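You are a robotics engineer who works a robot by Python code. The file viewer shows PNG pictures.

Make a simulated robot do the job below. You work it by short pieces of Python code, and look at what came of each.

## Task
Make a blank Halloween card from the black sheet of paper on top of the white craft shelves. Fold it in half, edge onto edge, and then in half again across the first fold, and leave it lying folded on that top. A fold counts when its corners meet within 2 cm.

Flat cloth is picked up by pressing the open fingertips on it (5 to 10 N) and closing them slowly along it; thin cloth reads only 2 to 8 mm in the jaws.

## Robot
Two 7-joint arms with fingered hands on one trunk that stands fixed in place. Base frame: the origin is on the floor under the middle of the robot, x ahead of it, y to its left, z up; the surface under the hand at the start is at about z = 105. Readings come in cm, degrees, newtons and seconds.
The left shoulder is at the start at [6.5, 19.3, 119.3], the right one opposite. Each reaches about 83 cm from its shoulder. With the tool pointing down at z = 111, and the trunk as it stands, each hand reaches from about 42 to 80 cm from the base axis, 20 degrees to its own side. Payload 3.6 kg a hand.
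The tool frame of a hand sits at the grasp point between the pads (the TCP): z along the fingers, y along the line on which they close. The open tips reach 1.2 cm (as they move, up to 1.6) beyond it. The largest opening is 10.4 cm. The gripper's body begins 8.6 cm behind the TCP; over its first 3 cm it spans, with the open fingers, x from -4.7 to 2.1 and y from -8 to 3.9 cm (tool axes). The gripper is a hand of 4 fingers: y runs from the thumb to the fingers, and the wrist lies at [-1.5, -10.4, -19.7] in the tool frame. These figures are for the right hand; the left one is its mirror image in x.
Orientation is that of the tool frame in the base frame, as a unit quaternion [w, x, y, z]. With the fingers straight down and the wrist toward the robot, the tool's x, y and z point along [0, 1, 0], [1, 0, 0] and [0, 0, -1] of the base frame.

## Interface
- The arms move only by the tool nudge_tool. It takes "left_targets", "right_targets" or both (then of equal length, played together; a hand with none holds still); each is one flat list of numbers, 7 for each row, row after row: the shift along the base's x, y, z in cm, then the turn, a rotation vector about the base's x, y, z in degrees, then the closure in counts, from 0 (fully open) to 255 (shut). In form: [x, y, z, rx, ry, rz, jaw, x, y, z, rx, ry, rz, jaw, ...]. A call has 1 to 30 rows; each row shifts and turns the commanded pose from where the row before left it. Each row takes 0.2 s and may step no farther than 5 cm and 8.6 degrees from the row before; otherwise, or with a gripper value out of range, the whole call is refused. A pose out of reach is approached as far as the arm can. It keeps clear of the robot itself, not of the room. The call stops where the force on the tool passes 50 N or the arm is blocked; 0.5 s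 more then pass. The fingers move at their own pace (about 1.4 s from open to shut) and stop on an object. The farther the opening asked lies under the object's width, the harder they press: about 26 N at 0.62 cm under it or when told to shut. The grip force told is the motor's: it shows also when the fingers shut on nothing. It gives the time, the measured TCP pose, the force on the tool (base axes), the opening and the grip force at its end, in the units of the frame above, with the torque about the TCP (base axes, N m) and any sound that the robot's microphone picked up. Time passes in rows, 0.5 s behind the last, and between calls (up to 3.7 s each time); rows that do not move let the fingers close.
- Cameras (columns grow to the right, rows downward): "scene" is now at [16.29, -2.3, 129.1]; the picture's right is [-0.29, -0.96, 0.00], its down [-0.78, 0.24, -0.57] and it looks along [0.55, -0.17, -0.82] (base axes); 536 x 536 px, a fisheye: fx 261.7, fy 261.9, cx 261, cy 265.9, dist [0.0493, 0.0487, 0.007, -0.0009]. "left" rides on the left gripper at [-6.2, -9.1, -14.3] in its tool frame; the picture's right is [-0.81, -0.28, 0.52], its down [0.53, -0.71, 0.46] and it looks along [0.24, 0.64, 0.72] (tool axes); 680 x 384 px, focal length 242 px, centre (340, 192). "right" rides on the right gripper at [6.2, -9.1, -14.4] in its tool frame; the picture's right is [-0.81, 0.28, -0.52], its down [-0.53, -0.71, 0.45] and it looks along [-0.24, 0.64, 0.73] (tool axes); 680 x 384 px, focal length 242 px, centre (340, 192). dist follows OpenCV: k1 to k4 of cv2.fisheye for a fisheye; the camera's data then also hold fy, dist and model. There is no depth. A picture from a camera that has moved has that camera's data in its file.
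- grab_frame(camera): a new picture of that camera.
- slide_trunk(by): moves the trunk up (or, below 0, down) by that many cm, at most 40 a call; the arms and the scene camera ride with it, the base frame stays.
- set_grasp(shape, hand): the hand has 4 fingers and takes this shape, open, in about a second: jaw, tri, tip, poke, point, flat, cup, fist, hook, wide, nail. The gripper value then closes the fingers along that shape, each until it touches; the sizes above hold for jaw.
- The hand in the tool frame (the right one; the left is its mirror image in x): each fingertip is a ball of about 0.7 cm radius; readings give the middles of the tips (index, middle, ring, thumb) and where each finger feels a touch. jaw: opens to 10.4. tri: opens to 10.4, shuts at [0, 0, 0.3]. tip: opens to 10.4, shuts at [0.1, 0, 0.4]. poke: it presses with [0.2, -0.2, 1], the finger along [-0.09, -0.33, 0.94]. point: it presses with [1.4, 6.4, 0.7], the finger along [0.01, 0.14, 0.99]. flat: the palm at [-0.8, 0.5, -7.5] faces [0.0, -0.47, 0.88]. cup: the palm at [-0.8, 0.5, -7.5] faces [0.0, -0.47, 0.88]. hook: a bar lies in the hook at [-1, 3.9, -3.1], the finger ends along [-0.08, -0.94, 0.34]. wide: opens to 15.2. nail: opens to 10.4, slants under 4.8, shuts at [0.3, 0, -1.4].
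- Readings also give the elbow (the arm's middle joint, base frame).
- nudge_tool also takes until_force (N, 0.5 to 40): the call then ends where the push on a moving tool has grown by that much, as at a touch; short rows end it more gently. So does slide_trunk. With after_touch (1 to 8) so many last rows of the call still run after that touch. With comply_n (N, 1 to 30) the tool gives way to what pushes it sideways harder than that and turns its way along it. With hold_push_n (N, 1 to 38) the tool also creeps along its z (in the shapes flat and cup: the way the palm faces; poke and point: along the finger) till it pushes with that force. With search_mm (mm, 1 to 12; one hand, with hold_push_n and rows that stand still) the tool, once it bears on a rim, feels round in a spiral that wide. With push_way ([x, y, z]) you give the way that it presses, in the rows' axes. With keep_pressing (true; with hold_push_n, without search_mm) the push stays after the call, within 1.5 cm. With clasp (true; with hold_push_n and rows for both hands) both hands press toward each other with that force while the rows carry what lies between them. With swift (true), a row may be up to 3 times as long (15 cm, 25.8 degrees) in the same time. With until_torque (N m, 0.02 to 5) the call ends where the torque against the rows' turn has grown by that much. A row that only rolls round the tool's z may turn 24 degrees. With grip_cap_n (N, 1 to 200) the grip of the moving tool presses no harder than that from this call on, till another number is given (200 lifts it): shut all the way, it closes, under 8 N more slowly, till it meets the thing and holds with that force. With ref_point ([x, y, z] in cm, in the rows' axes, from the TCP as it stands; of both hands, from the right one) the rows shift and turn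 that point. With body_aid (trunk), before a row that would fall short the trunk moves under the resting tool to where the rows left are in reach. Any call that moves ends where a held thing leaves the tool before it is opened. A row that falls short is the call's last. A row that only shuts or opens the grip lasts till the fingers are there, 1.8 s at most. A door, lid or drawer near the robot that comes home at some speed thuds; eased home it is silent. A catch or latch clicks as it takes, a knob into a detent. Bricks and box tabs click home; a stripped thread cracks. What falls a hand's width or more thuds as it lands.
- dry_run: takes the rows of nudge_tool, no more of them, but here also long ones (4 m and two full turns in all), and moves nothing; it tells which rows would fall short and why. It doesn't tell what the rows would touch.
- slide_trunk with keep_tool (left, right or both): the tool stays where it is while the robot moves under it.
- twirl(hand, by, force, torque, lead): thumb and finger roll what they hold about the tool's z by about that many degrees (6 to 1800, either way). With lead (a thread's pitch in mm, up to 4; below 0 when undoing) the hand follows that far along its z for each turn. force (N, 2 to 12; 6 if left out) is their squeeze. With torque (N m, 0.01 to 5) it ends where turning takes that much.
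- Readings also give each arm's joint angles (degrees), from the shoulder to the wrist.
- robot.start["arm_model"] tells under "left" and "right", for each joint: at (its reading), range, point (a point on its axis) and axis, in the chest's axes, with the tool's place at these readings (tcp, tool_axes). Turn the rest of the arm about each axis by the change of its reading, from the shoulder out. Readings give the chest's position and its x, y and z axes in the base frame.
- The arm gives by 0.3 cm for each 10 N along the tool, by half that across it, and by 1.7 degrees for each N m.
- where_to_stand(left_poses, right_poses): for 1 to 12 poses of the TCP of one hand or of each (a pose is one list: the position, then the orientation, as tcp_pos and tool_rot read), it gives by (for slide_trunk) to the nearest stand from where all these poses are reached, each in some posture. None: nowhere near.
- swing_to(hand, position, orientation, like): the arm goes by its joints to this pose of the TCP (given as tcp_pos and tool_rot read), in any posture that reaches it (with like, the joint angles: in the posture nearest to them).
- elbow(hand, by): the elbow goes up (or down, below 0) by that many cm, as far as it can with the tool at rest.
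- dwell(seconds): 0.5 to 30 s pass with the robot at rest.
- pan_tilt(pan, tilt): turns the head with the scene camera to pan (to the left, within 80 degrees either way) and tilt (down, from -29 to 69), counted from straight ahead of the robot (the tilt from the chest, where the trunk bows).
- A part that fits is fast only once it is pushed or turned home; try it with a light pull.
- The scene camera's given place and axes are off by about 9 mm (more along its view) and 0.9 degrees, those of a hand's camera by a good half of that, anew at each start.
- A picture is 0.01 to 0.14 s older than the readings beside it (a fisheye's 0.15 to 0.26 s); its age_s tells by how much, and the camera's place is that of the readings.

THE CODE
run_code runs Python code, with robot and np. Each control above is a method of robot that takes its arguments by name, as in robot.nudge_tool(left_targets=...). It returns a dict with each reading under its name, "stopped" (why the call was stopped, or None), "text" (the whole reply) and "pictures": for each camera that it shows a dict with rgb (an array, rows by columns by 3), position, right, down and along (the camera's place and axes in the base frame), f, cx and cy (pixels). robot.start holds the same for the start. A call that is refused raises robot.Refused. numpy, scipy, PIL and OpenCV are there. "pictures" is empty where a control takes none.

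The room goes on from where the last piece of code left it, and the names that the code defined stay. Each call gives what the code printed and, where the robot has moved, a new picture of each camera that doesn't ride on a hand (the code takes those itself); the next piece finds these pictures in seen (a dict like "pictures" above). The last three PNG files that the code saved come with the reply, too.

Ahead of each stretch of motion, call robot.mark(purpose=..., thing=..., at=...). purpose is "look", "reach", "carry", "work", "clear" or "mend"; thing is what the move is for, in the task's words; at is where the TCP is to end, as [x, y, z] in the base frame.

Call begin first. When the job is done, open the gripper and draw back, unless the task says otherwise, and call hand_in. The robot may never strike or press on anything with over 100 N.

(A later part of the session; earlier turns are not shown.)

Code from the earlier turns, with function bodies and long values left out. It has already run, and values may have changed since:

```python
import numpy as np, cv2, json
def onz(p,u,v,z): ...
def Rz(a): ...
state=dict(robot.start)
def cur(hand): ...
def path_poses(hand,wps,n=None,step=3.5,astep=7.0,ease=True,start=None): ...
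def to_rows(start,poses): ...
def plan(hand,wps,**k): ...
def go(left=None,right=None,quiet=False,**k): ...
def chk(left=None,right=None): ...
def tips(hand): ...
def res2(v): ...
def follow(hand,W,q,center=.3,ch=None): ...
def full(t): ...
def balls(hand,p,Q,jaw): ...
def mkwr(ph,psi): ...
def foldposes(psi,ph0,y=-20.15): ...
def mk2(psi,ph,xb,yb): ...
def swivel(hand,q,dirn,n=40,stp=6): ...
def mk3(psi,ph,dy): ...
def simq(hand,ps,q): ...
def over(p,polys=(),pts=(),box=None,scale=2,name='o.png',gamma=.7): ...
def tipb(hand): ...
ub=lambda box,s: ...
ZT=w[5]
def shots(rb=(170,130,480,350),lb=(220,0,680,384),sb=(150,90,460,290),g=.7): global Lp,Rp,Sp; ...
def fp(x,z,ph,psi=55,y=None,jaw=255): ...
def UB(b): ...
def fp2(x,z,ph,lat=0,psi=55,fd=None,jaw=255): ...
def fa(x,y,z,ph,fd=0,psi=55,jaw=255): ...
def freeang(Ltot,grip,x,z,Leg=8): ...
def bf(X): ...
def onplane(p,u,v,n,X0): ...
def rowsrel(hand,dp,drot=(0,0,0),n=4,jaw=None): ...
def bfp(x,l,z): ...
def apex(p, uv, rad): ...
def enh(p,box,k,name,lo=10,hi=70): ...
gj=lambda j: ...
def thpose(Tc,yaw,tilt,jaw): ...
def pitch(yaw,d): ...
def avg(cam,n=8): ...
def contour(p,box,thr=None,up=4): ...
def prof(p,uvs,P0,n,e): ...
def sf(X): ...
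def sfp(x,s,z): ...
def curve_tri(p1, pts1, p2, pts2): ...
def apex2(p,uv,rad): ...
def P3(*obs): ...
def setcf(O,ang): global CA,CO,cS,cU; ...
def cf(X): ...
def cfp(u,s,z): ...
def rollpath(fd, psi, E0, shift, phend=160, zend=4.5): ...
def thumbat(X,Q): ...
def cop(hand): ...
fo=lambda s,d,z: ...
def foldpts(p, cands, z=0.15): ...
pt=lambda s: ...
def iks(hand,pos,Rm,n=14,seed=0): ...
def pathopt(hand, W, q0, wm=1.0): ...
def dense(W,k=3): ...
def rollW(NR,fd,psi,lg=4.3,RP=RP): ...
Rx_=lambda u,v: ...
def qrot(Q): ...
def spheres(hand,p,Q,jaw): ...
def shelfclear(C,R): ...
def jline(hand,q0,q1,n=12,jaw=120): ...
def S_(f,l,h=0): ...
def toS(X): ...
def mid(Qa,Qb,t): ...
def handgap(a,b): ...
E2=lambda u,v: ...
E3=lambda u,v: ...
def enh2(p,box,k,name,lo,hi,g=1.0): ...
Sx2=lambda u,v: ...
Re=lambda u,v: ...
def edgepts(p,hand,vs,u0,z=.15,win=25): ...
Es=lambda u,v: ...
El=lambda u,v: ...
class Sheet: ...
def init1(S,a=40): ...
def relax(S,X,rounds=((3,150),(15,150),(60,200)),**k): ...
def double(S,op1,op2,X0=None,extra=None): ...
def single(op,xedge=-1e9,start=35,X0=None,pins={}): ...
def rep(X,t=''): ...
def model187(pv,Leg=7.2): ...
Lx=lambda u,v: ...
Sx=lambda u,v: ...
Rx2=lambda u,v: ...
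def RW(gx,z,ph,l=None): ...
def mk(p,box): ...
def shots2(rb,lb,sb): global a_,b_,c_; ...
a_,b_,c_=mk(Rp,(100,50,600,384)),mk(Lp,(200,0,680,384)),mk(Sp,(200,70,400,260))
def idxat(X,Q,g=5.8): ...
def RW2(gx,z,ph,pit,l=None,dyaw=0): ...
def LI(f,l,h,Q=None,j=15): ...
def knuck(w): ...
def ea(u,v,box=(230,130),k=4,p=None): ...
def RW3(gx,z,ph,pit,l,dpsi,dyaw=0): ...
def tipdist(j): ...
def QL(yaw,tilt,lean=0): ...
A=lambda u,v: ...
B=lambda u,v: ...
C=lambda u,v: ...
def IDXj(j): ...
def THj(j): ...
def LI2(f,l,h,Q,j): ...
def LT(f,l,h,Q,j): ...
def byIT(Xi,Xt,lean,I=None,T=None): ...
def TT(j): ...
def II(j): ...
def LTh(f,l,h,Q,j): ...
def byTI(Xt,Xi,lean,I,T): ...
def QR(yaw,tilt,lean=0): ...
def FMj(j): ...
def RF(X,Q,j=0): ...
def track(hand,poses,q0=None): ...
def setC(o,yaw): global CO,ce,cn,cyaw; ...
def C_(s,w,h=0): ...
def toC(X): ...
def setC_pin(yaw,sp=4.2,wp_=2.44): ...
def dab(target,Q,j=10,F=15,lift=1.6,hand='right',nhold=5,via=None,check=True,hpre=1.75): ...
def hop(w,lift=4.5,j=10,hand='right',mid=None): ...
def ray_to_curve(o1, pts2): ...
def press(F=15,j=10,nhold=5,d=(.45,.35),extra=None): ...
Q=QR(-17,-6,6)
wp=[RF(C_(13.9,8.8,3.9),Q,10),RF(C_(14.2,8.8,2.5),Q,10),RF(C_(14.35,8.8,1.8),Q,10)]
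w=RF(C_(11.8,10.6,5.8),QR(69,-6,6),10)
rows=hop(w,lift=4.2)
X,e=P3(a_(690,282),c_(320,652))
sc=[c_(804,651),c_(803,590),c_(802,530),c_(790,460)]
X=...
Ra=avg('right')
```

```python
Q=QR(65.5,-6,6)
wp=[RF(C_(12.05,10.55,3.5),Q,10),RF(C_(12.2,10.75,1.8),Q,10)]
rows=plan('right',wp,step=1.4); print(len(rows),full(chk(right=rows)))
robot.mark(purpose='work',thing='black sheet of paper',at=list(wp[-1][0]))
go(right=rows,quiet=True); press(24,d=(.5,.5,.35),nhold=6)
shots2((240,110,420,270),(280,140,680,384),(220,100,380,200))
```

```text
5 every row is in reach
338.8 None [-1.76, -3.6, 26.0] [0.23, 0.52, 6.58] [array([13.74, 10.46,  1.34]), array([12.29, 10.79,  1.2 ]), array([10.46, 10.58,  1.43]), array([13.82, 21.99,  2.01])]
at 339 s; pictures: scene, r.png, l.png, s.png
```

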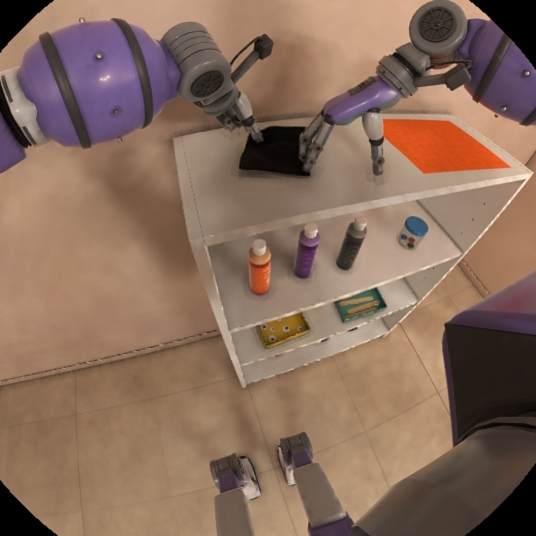

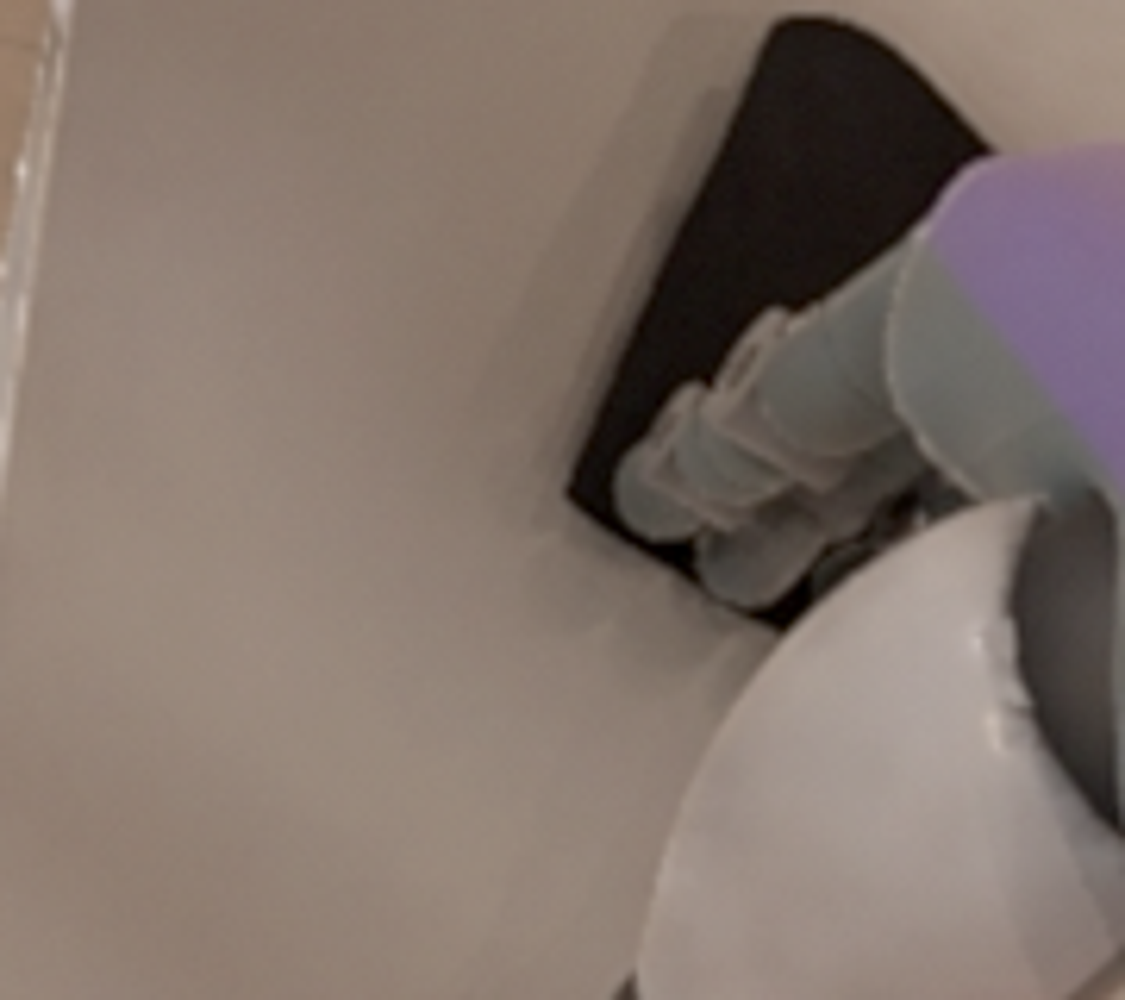

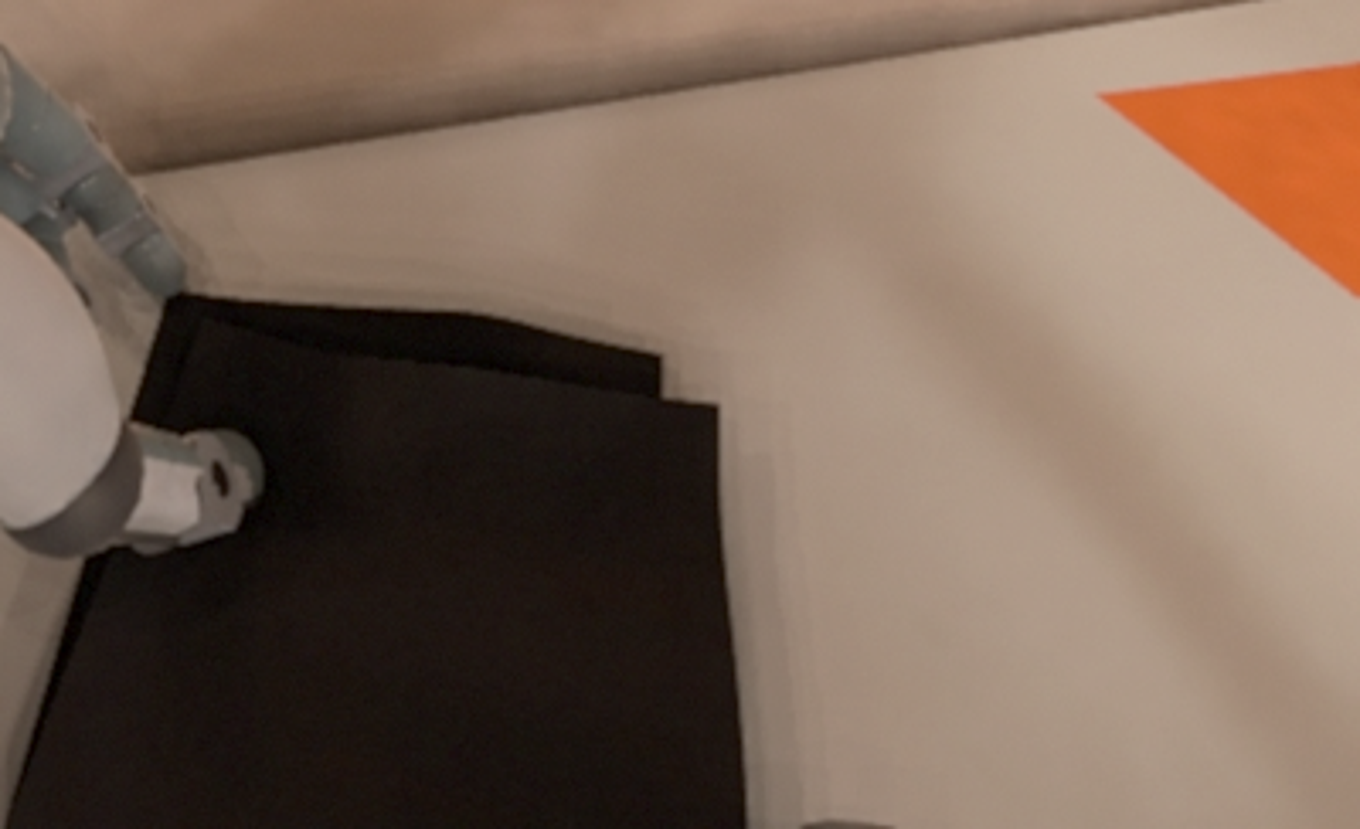

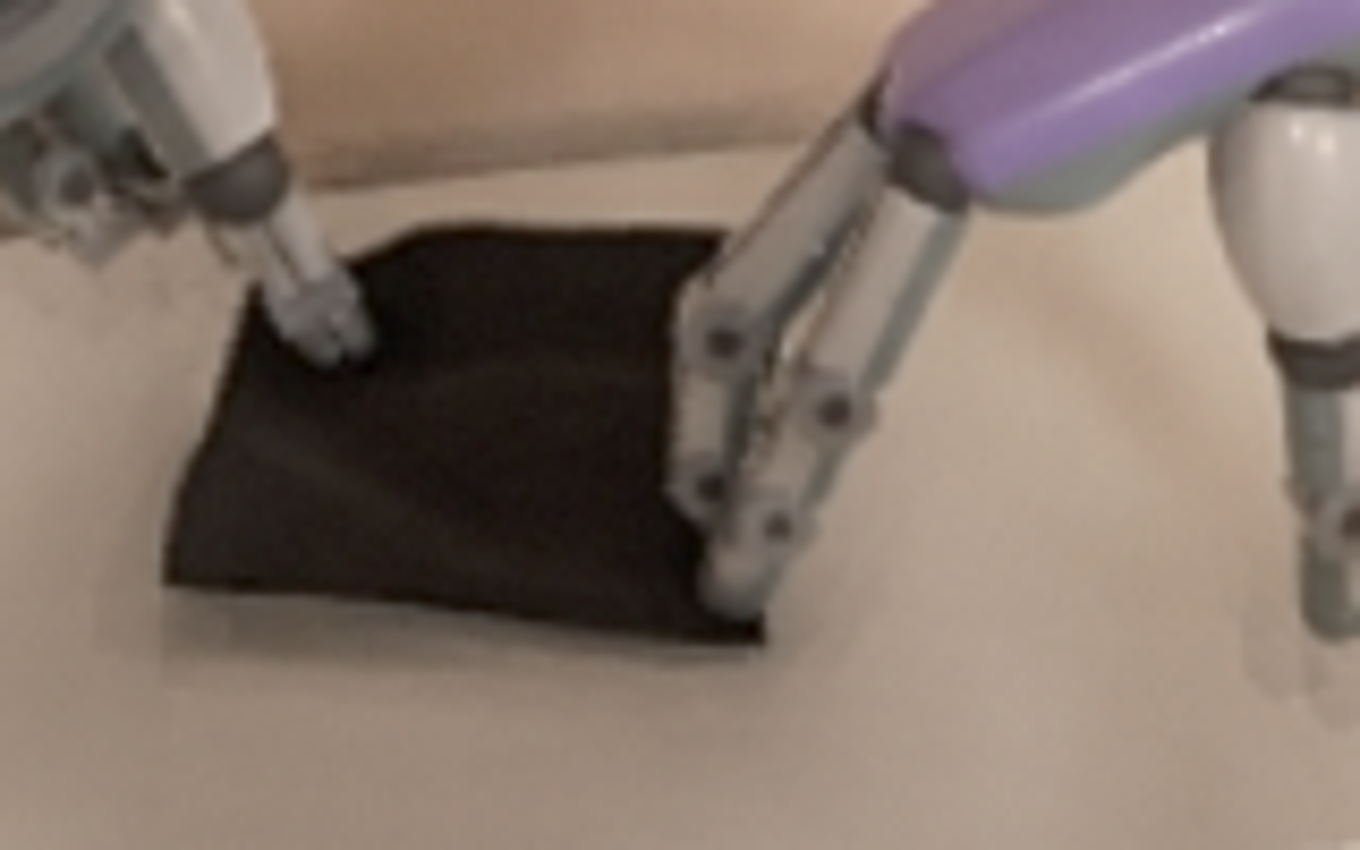

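```python
X,e=P3(a_(565,492),c_(765,645)); print('apexR',toC(X),e)
for uv in [(660,562),(730,605),(780,632)]: print([toC(onz(*a_(*uv),ZT+h)) for h in (.2,.5)])
for uv in [(747,825),(735,650),(722,520),(718,406),(661,355)]: print([toC(onz(*b_(*uv),ZT+h)) for h in (.5,1,2,3)])
```

```text
apexR [14.87 11.06  0.43] [0.03, 0.03]
[array([13.13, 11.25,  0.2 ]), array([13.22, 11.47,  0.5 ])]
[array([11.89, 11.36,  0.2 ]), array([12.  , 11.57,  0.5 ])]
[array([11.  , 11.37,  0.2 ]), array([11.13, 11.59,  0.5 ])]
[array([ 8.47, 11.55,  0.5 ]), array([ 8.55, 11.33,  1.  ]), array([ 8.71, 10.88,  2.  ]), array([ 8.87, 10.43,  3.  ])]
[array([ 5.86, 11.94,  0.5 ]), array([ 6.02, 11.7 ,  1.  ]), array([ 6.34, 11.23,  2.  ]), array([ 6.65, 10.76,  3.  ])]
[array([ 3.48, 12.21,  0.5 ]), array([ 3.71, 11.97,  1.  ]), array([ 4.16, 11.49,  2.  ]), array([ 4.61, 11.  ,  3.  ])]
[array([ 0.92, 12.67,  0.5 ]), array([ 1.22, 12.41,  1.  ]), array([ 1.82, 11.9 ,  2.  ]), array([ 2.43, 11.39,  3.  ])]
[array([-0.2 , 11.68,  0.5 ]), array([ 0.14, 11.46,  1.  ]), array([ 0.81, 11.  ,  2.  ]), array([ 1.48, 10.55,  3.  ])]
at 339 s; pictures: none, as the robot has not moved
```

```python
Q=QR(67,-6,6)
w=RF(C_(7.1,11.15,1.8),Q,10)
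rows=hop(w,lift=2.6,mid=[RF(C_(9.5,10.8,4.7),Q,10),RF(C_(7.2,10.85,3.7),Q,10)])
robot.mark(purpose='work',thing='black sheet of paper',at=list(w[0]))
go(right=rows,quiet=True); press(24,d=(.5,.5,.35),nhold=6)
shots2((240,110,420,270),(280,140,680,384),(220,100,380,200))
```

```text
7 every row is in reach 5.2
342.9 None [-1.89, -2.63, 25.64] [0.57, -0.32, 6.83] [array([ 8.82, 11.22,  1.3 ]), array([ 7.2 , 11.45,  1.  ]), array([ 5.38, 11.29,  1.17]), array([ 8.52, 22.72,  2.44])]
at 343 s; pictures: scene, r.png, l.png, s.png
```

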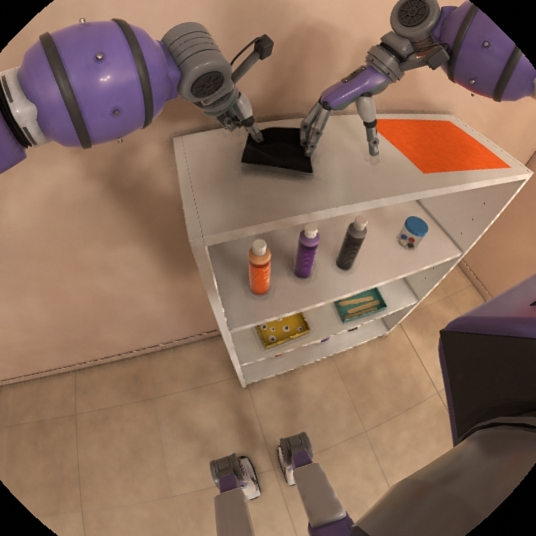

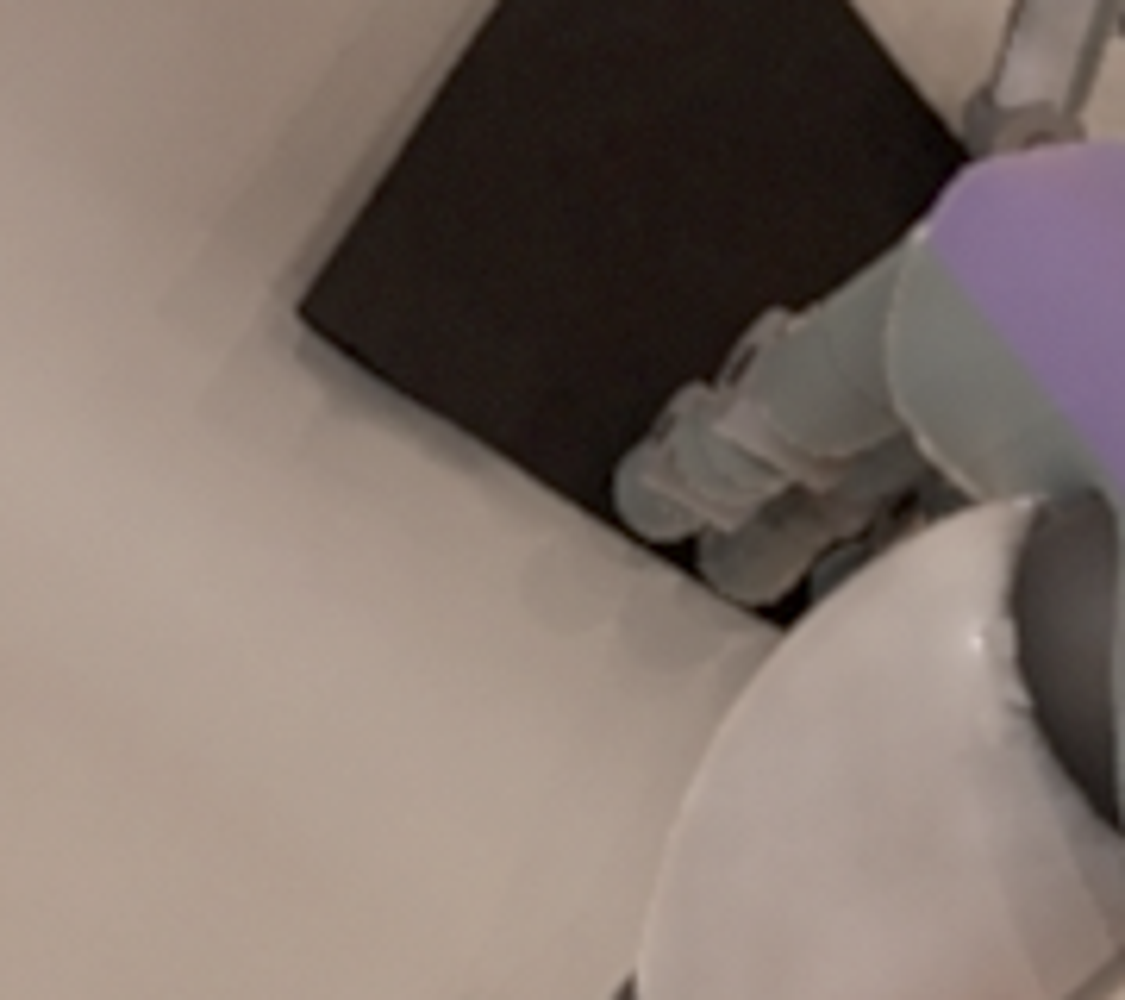

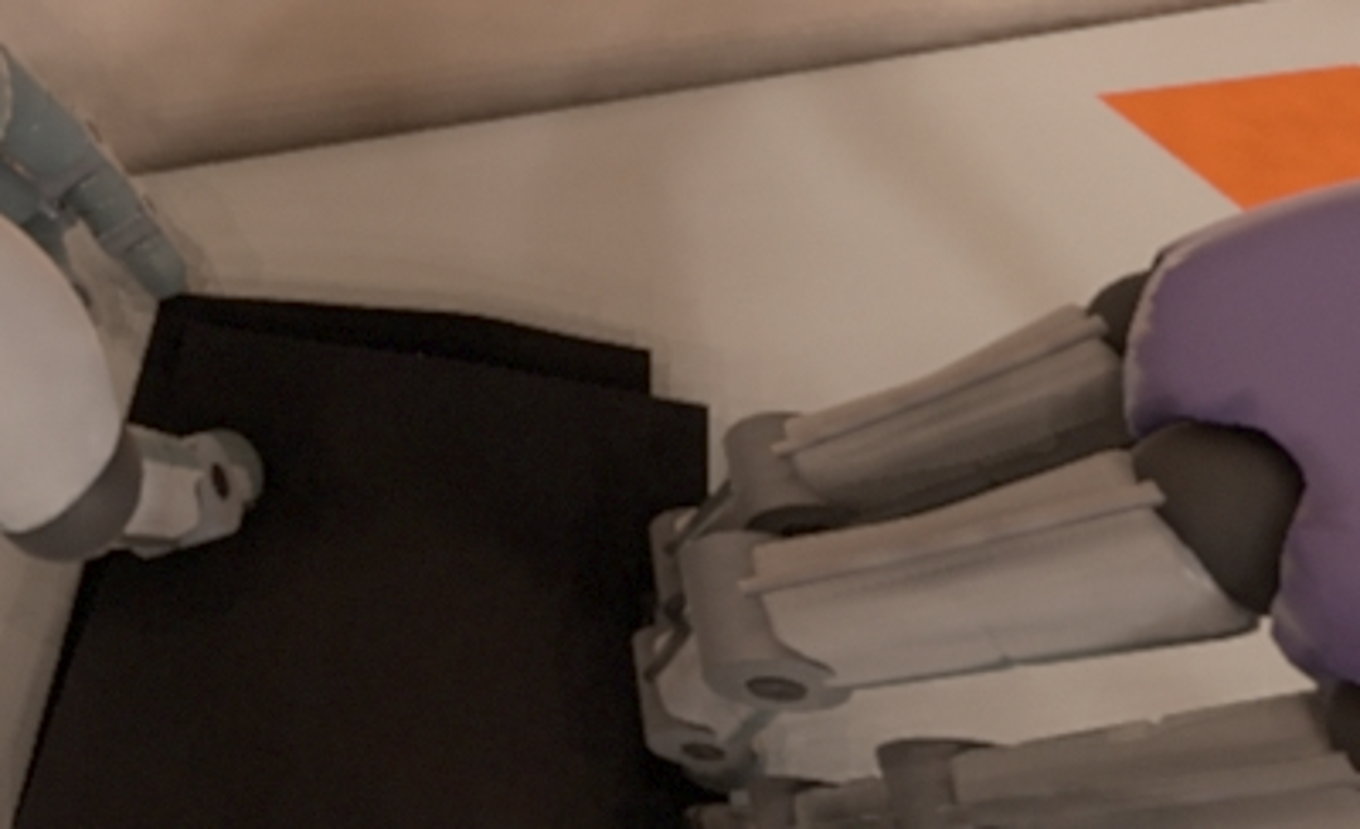

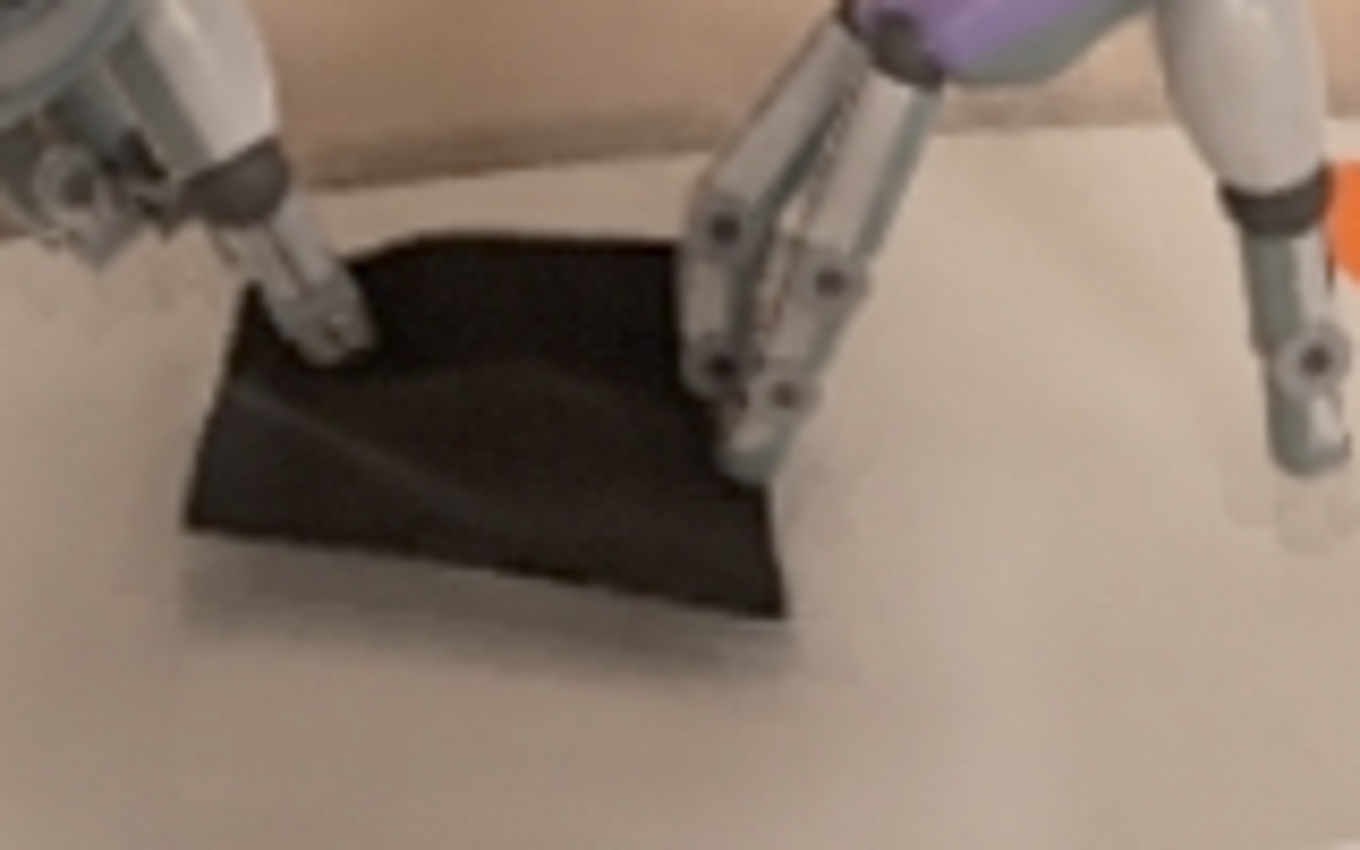

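```python
for uv in [(660,562),(780,632)]: print([toC(onz(*a_(*uv),ZT+h)) for h in (.2,.5)])
for uv in [(708,490),(708,406),(650,351)]: print([toC(onz(*b_(*uv),ZT+h)) for h in (.5,1,1.5,2,3)])
Q=QR(67,-6,6)
w=RF(C_(3.0,11.45,1.8),Q,10)
rows=hop(w,lift=2.6,mid=[RF(C_(5.2,11.0,5.0),Q,10),RF(C_(3.6,11.0,4.2),Q,10)])
```

```text
[array([ 8.33, 11.89,  0.2 ]), array([ 8.41, 12.09,  0.5 ])]
[array([ 6.21, 11.98,  0.2 ]), array([ 6.32, 12.18,  0.5 ])]
[array([ 2.9 , 12.08,  0.5 ]), array([ 3.15, 11.84,  1.  ]), array([ 3.39, 11.6 ,  1.5 ]), array([ 3.64, 11.36,  2.  ]), array([ 4.13, 10.89,  3.  ])]
[array([ 0.96, 12.46,  0.5 ]), array([ 1.26, 12.21,  1.  ]), array([ 1.56, 11.96,  1.5 ]), array([ 1.87, 11.71,  2.  ]), array([ 2.47, 11.21,  3.  ])]
[array([-0.25, 11.46,  0.5 ]), array([ 0.08, 11.24,  1.  ]), array([ 0.42, 11.02,  1.5 ]), array([ 0.76, 10.8 ,  2.  ]), array([ 1.43, 10.36,  3.  ])]
6 every row is in reach 6.4
at 343 s; pictures: scene
```

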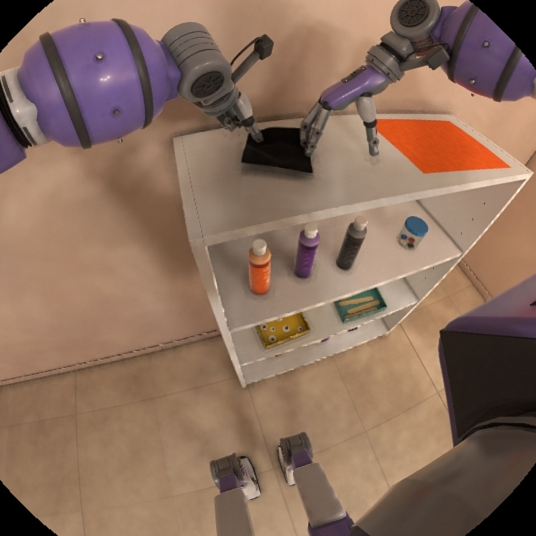

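```python
w=RF(C_(3.2,11.45,1.8),Q,10)
rows=hop(w,lift=2.6,mid=[RF(C_(5.3,11.0,5.0),Q,10),RF(C_(3.8,11.0,4.2),Q,10)])
robot.mark(purpose='work',thing='black sheet of paper',at=list(w[0]))
go(right=rows,quiet=True); press(24,d=(.5,.5,.35),nhold=6)
shots2((200,70,420,270),(280,140,680,384),(220,100,380,200))
```

```text
6 every row is in reach 6.4
347.0 None [-1.34, -3.58, 25.57] [0.25, 0.39, 7.16] [array([ 4.85, 11.41,  1.37]), array([ 3.23, 11.6 ,  1.06]), array([ 1.62, 11.53,  1.31]), array([ 4.57, 22.9 ,  2.55])]
at 347 s; pictures: scene, r.png, l.png, s.png
```

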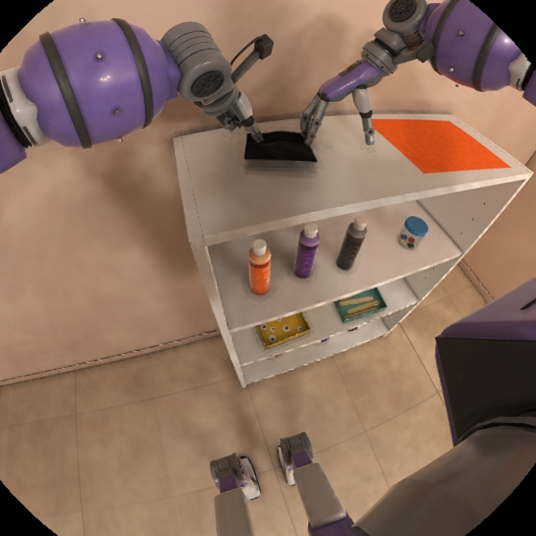

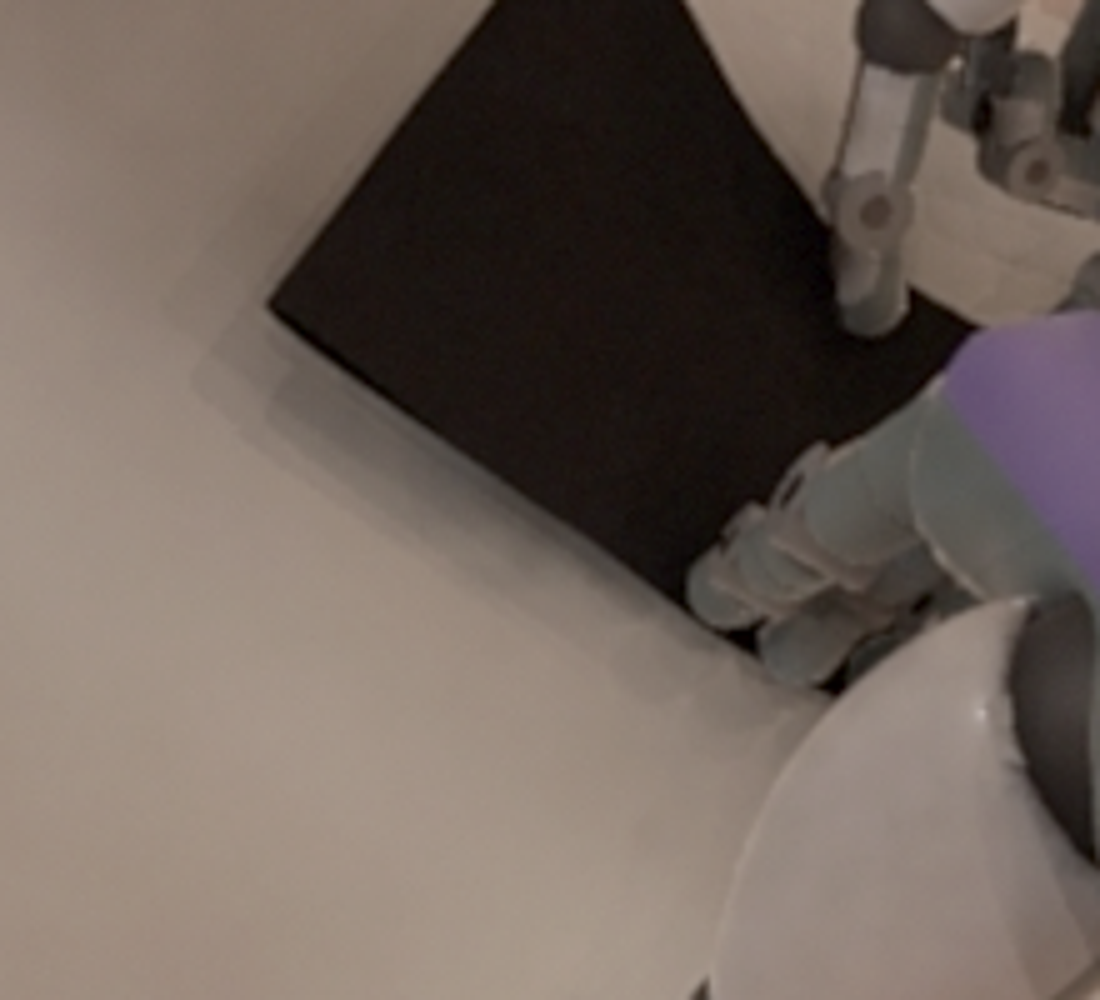

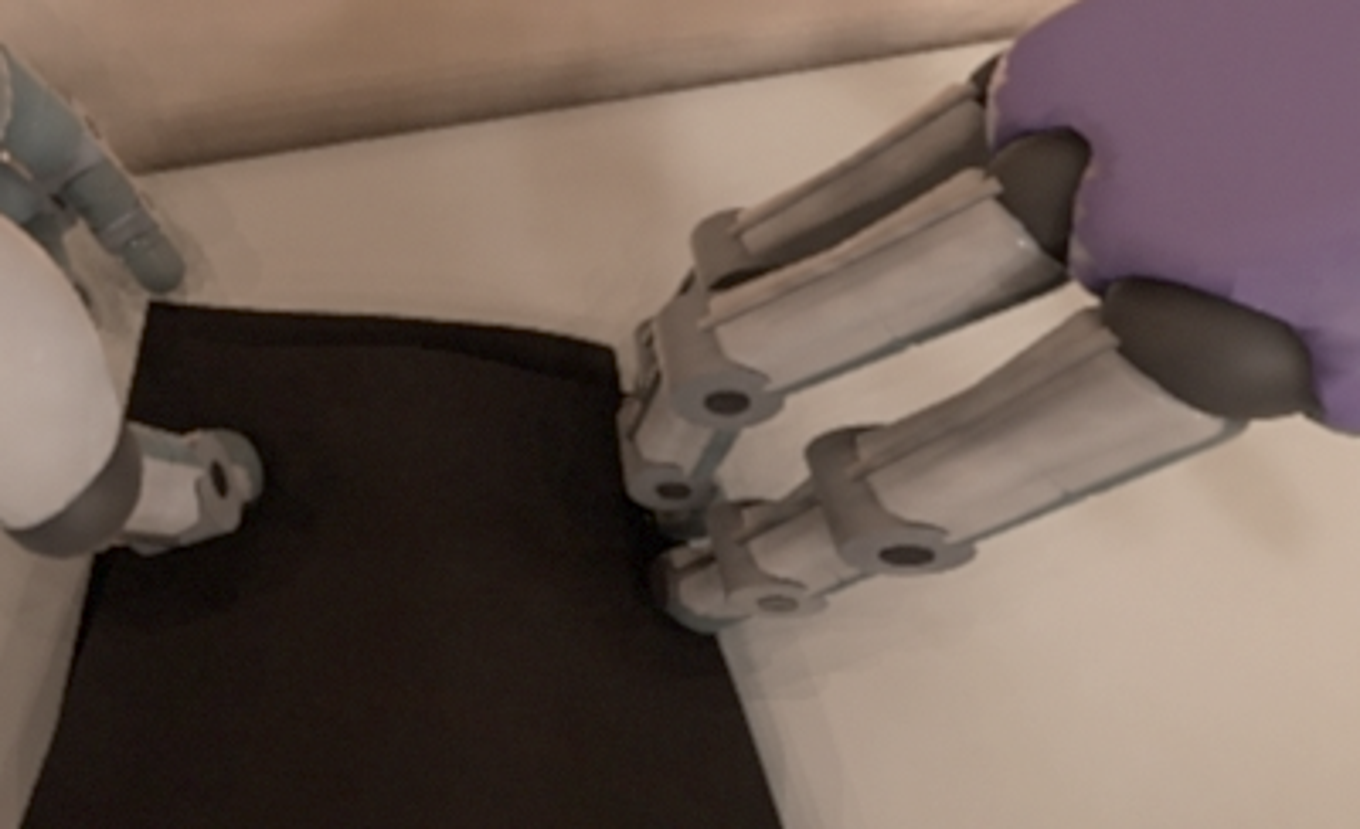

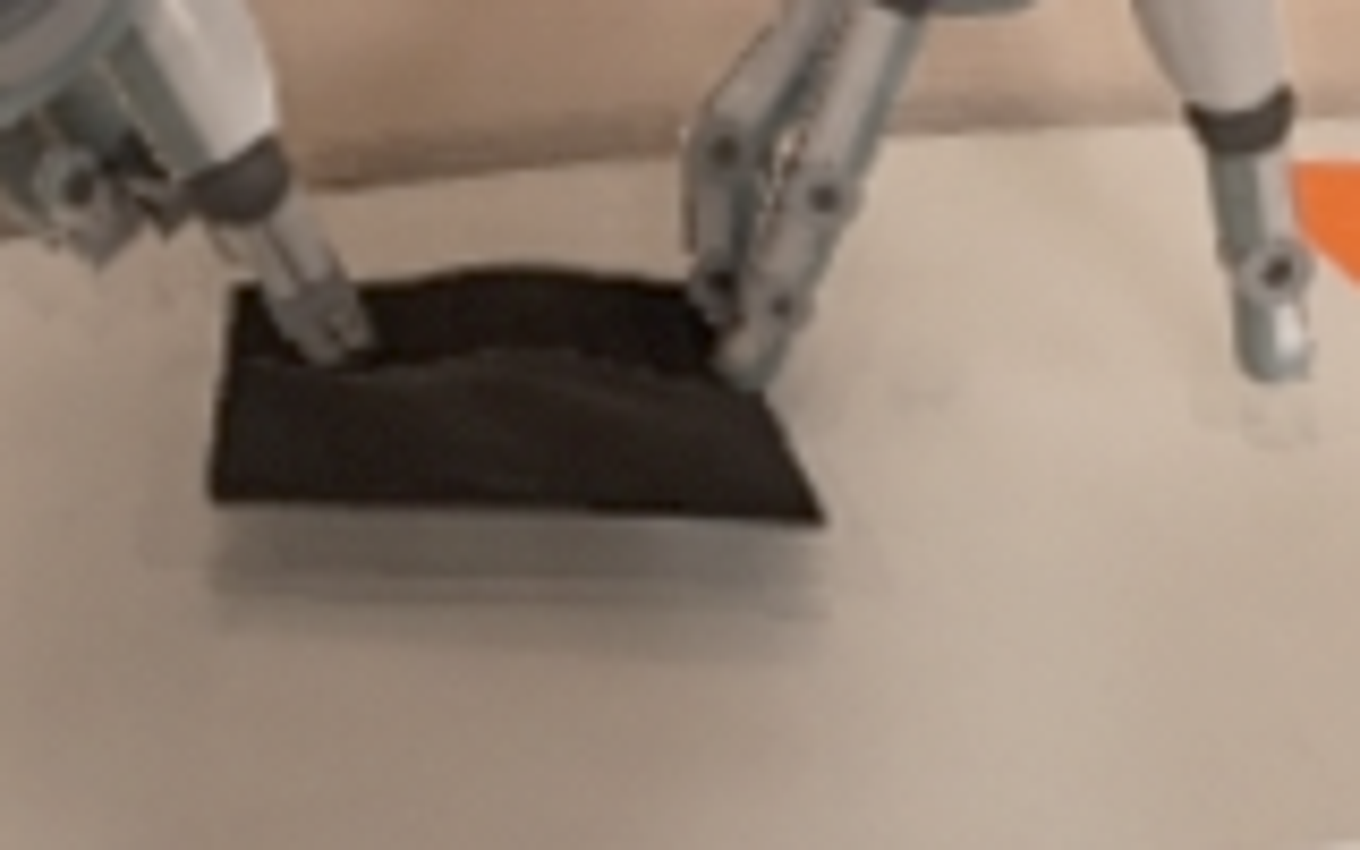

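```python
import inspect
from PIL import Image
Sp=avg('scene');Lp=avg('left');Rp=avg('right')
for nm,p in (('s0',Sp),('l0',Lp),('r0',Rp)):
    im=np.clip(p['rgb'],0,255).astype(np.uint8)
    Image.fromarray(im).resize((im.shape[1]*2,im.shape[0]*2),Image.LANCZOS).save(nm+'.png')
```

```text
at 347 s; pictures: s0.png, l0.png, r0.png
```

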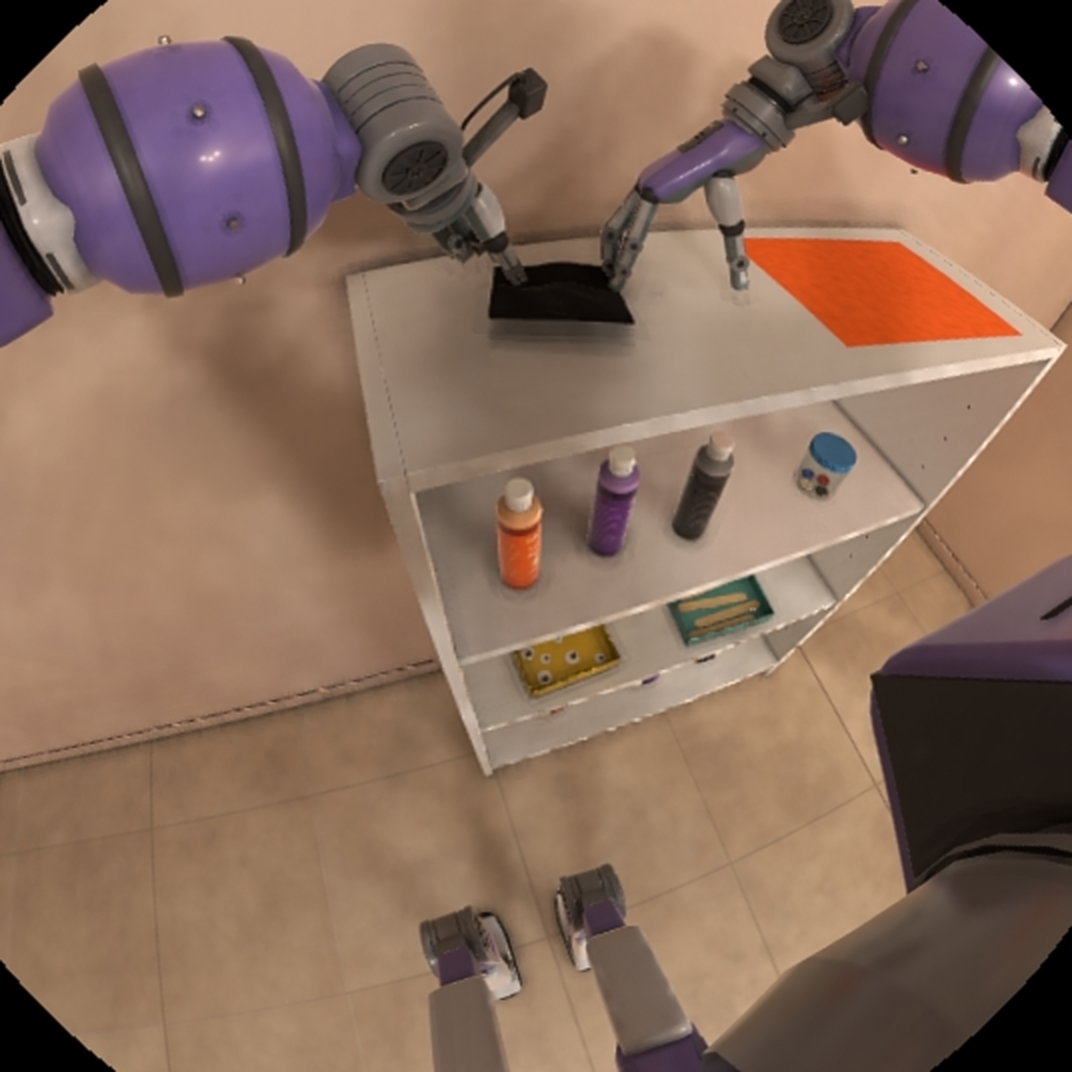

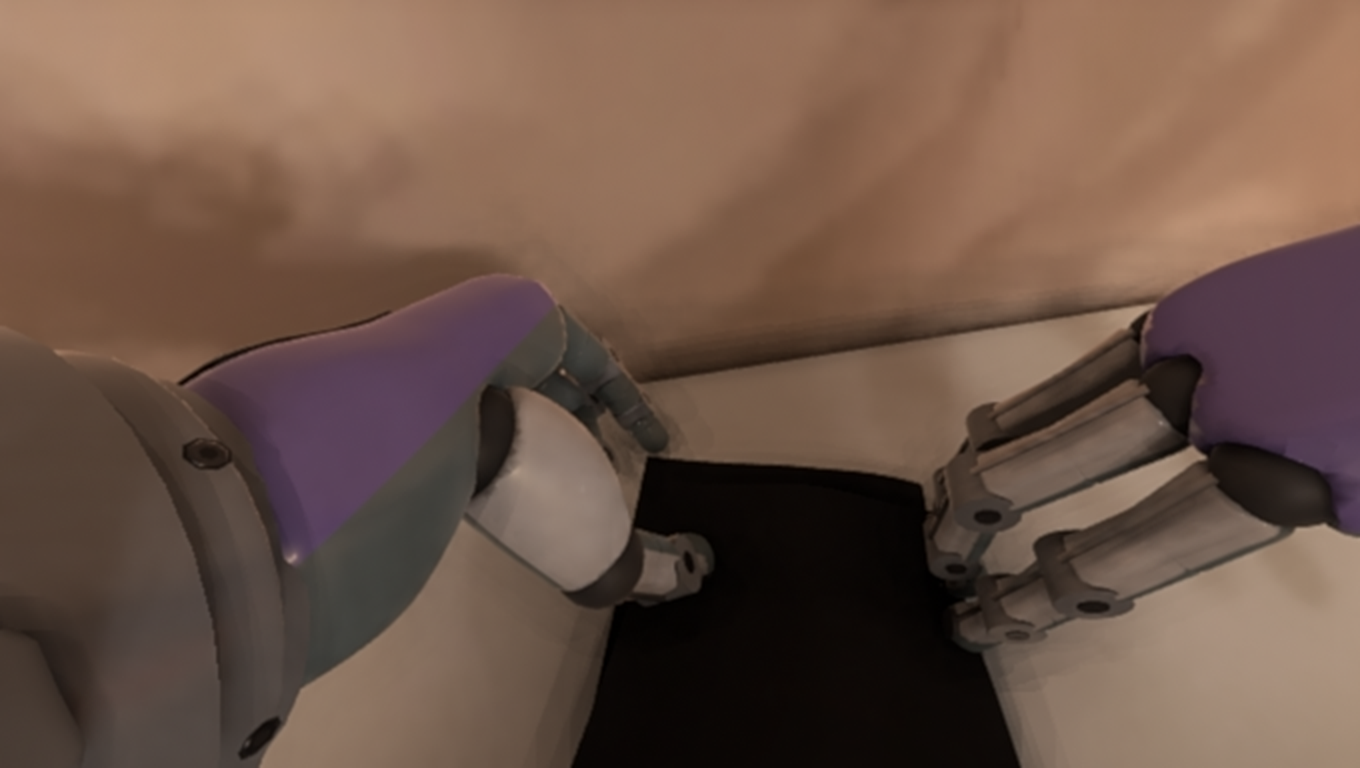

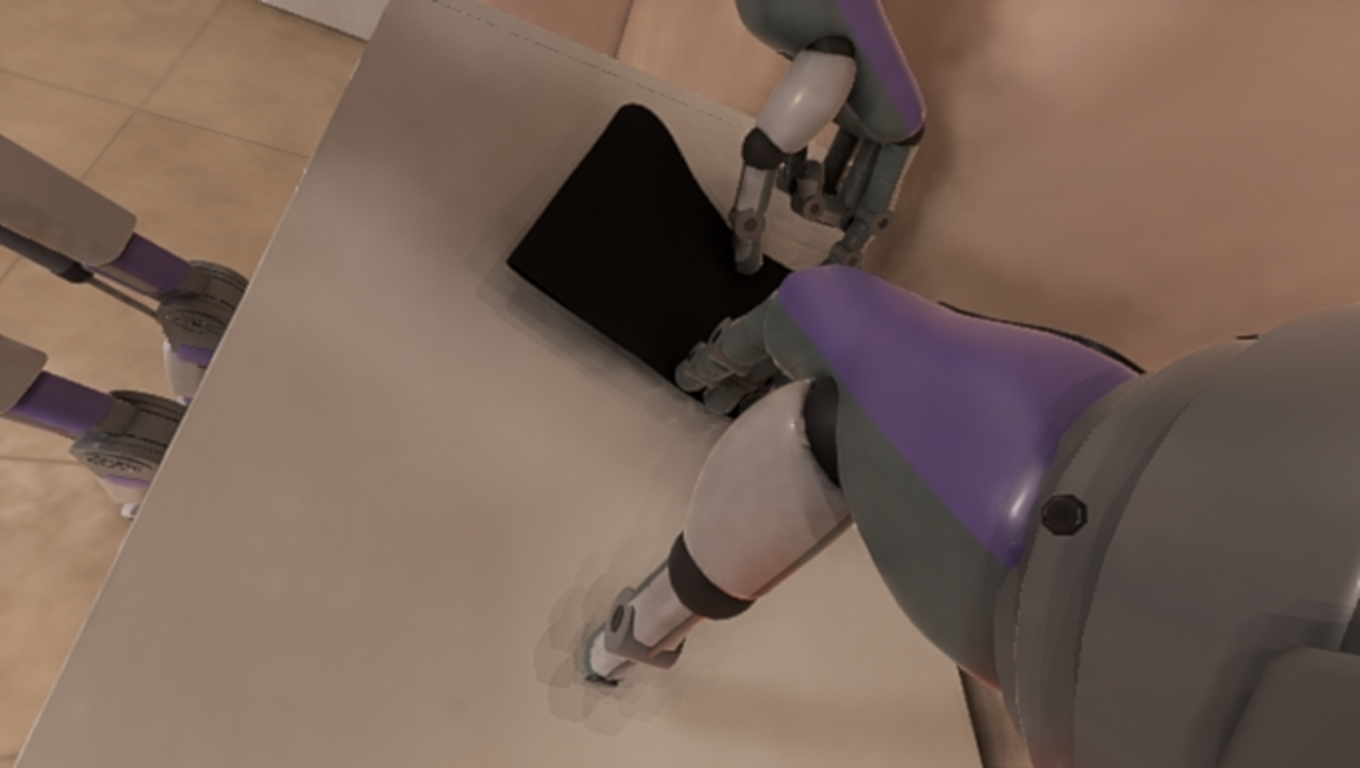

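```python
p,Qc=cur('right'); Fz=state['right_contact_force'][2]
wp=[(p+[0,0,4.0],Qc,10),(p+[-0.5,-2.5,6.5],Qc,10)]
st,ps=path_poses('right',wp,step=1.8); rows=to_rows((p-[0,0,.03*Fz],Qc),ps)
print(len(rows),full(chk(right=rows)))
robot.mark(purpose='clear',thing='black sheet of paper',at=list(wp[-1][0]))
go(right=rows)
shots2((230,30,430,230),(270,190,540,384),(225,115,335,185))
```

```text
7 every row is in reach
t 349.7 stopped None
  right [53.49, -31.88, 112.9] [-0.075, 0.194, 0.976, -0.064] F [-0.9, 0.1, -0.7] gap 9.64 0.1 q [-32.7, 129.2, 64.4, 62.6, 134.4, -88.0, -55.1]
   > right joints allow a turn about the tool's z of: [150.0, -30.0]
at 350 s; pictures: scene, r.png, l.png, s.png
```

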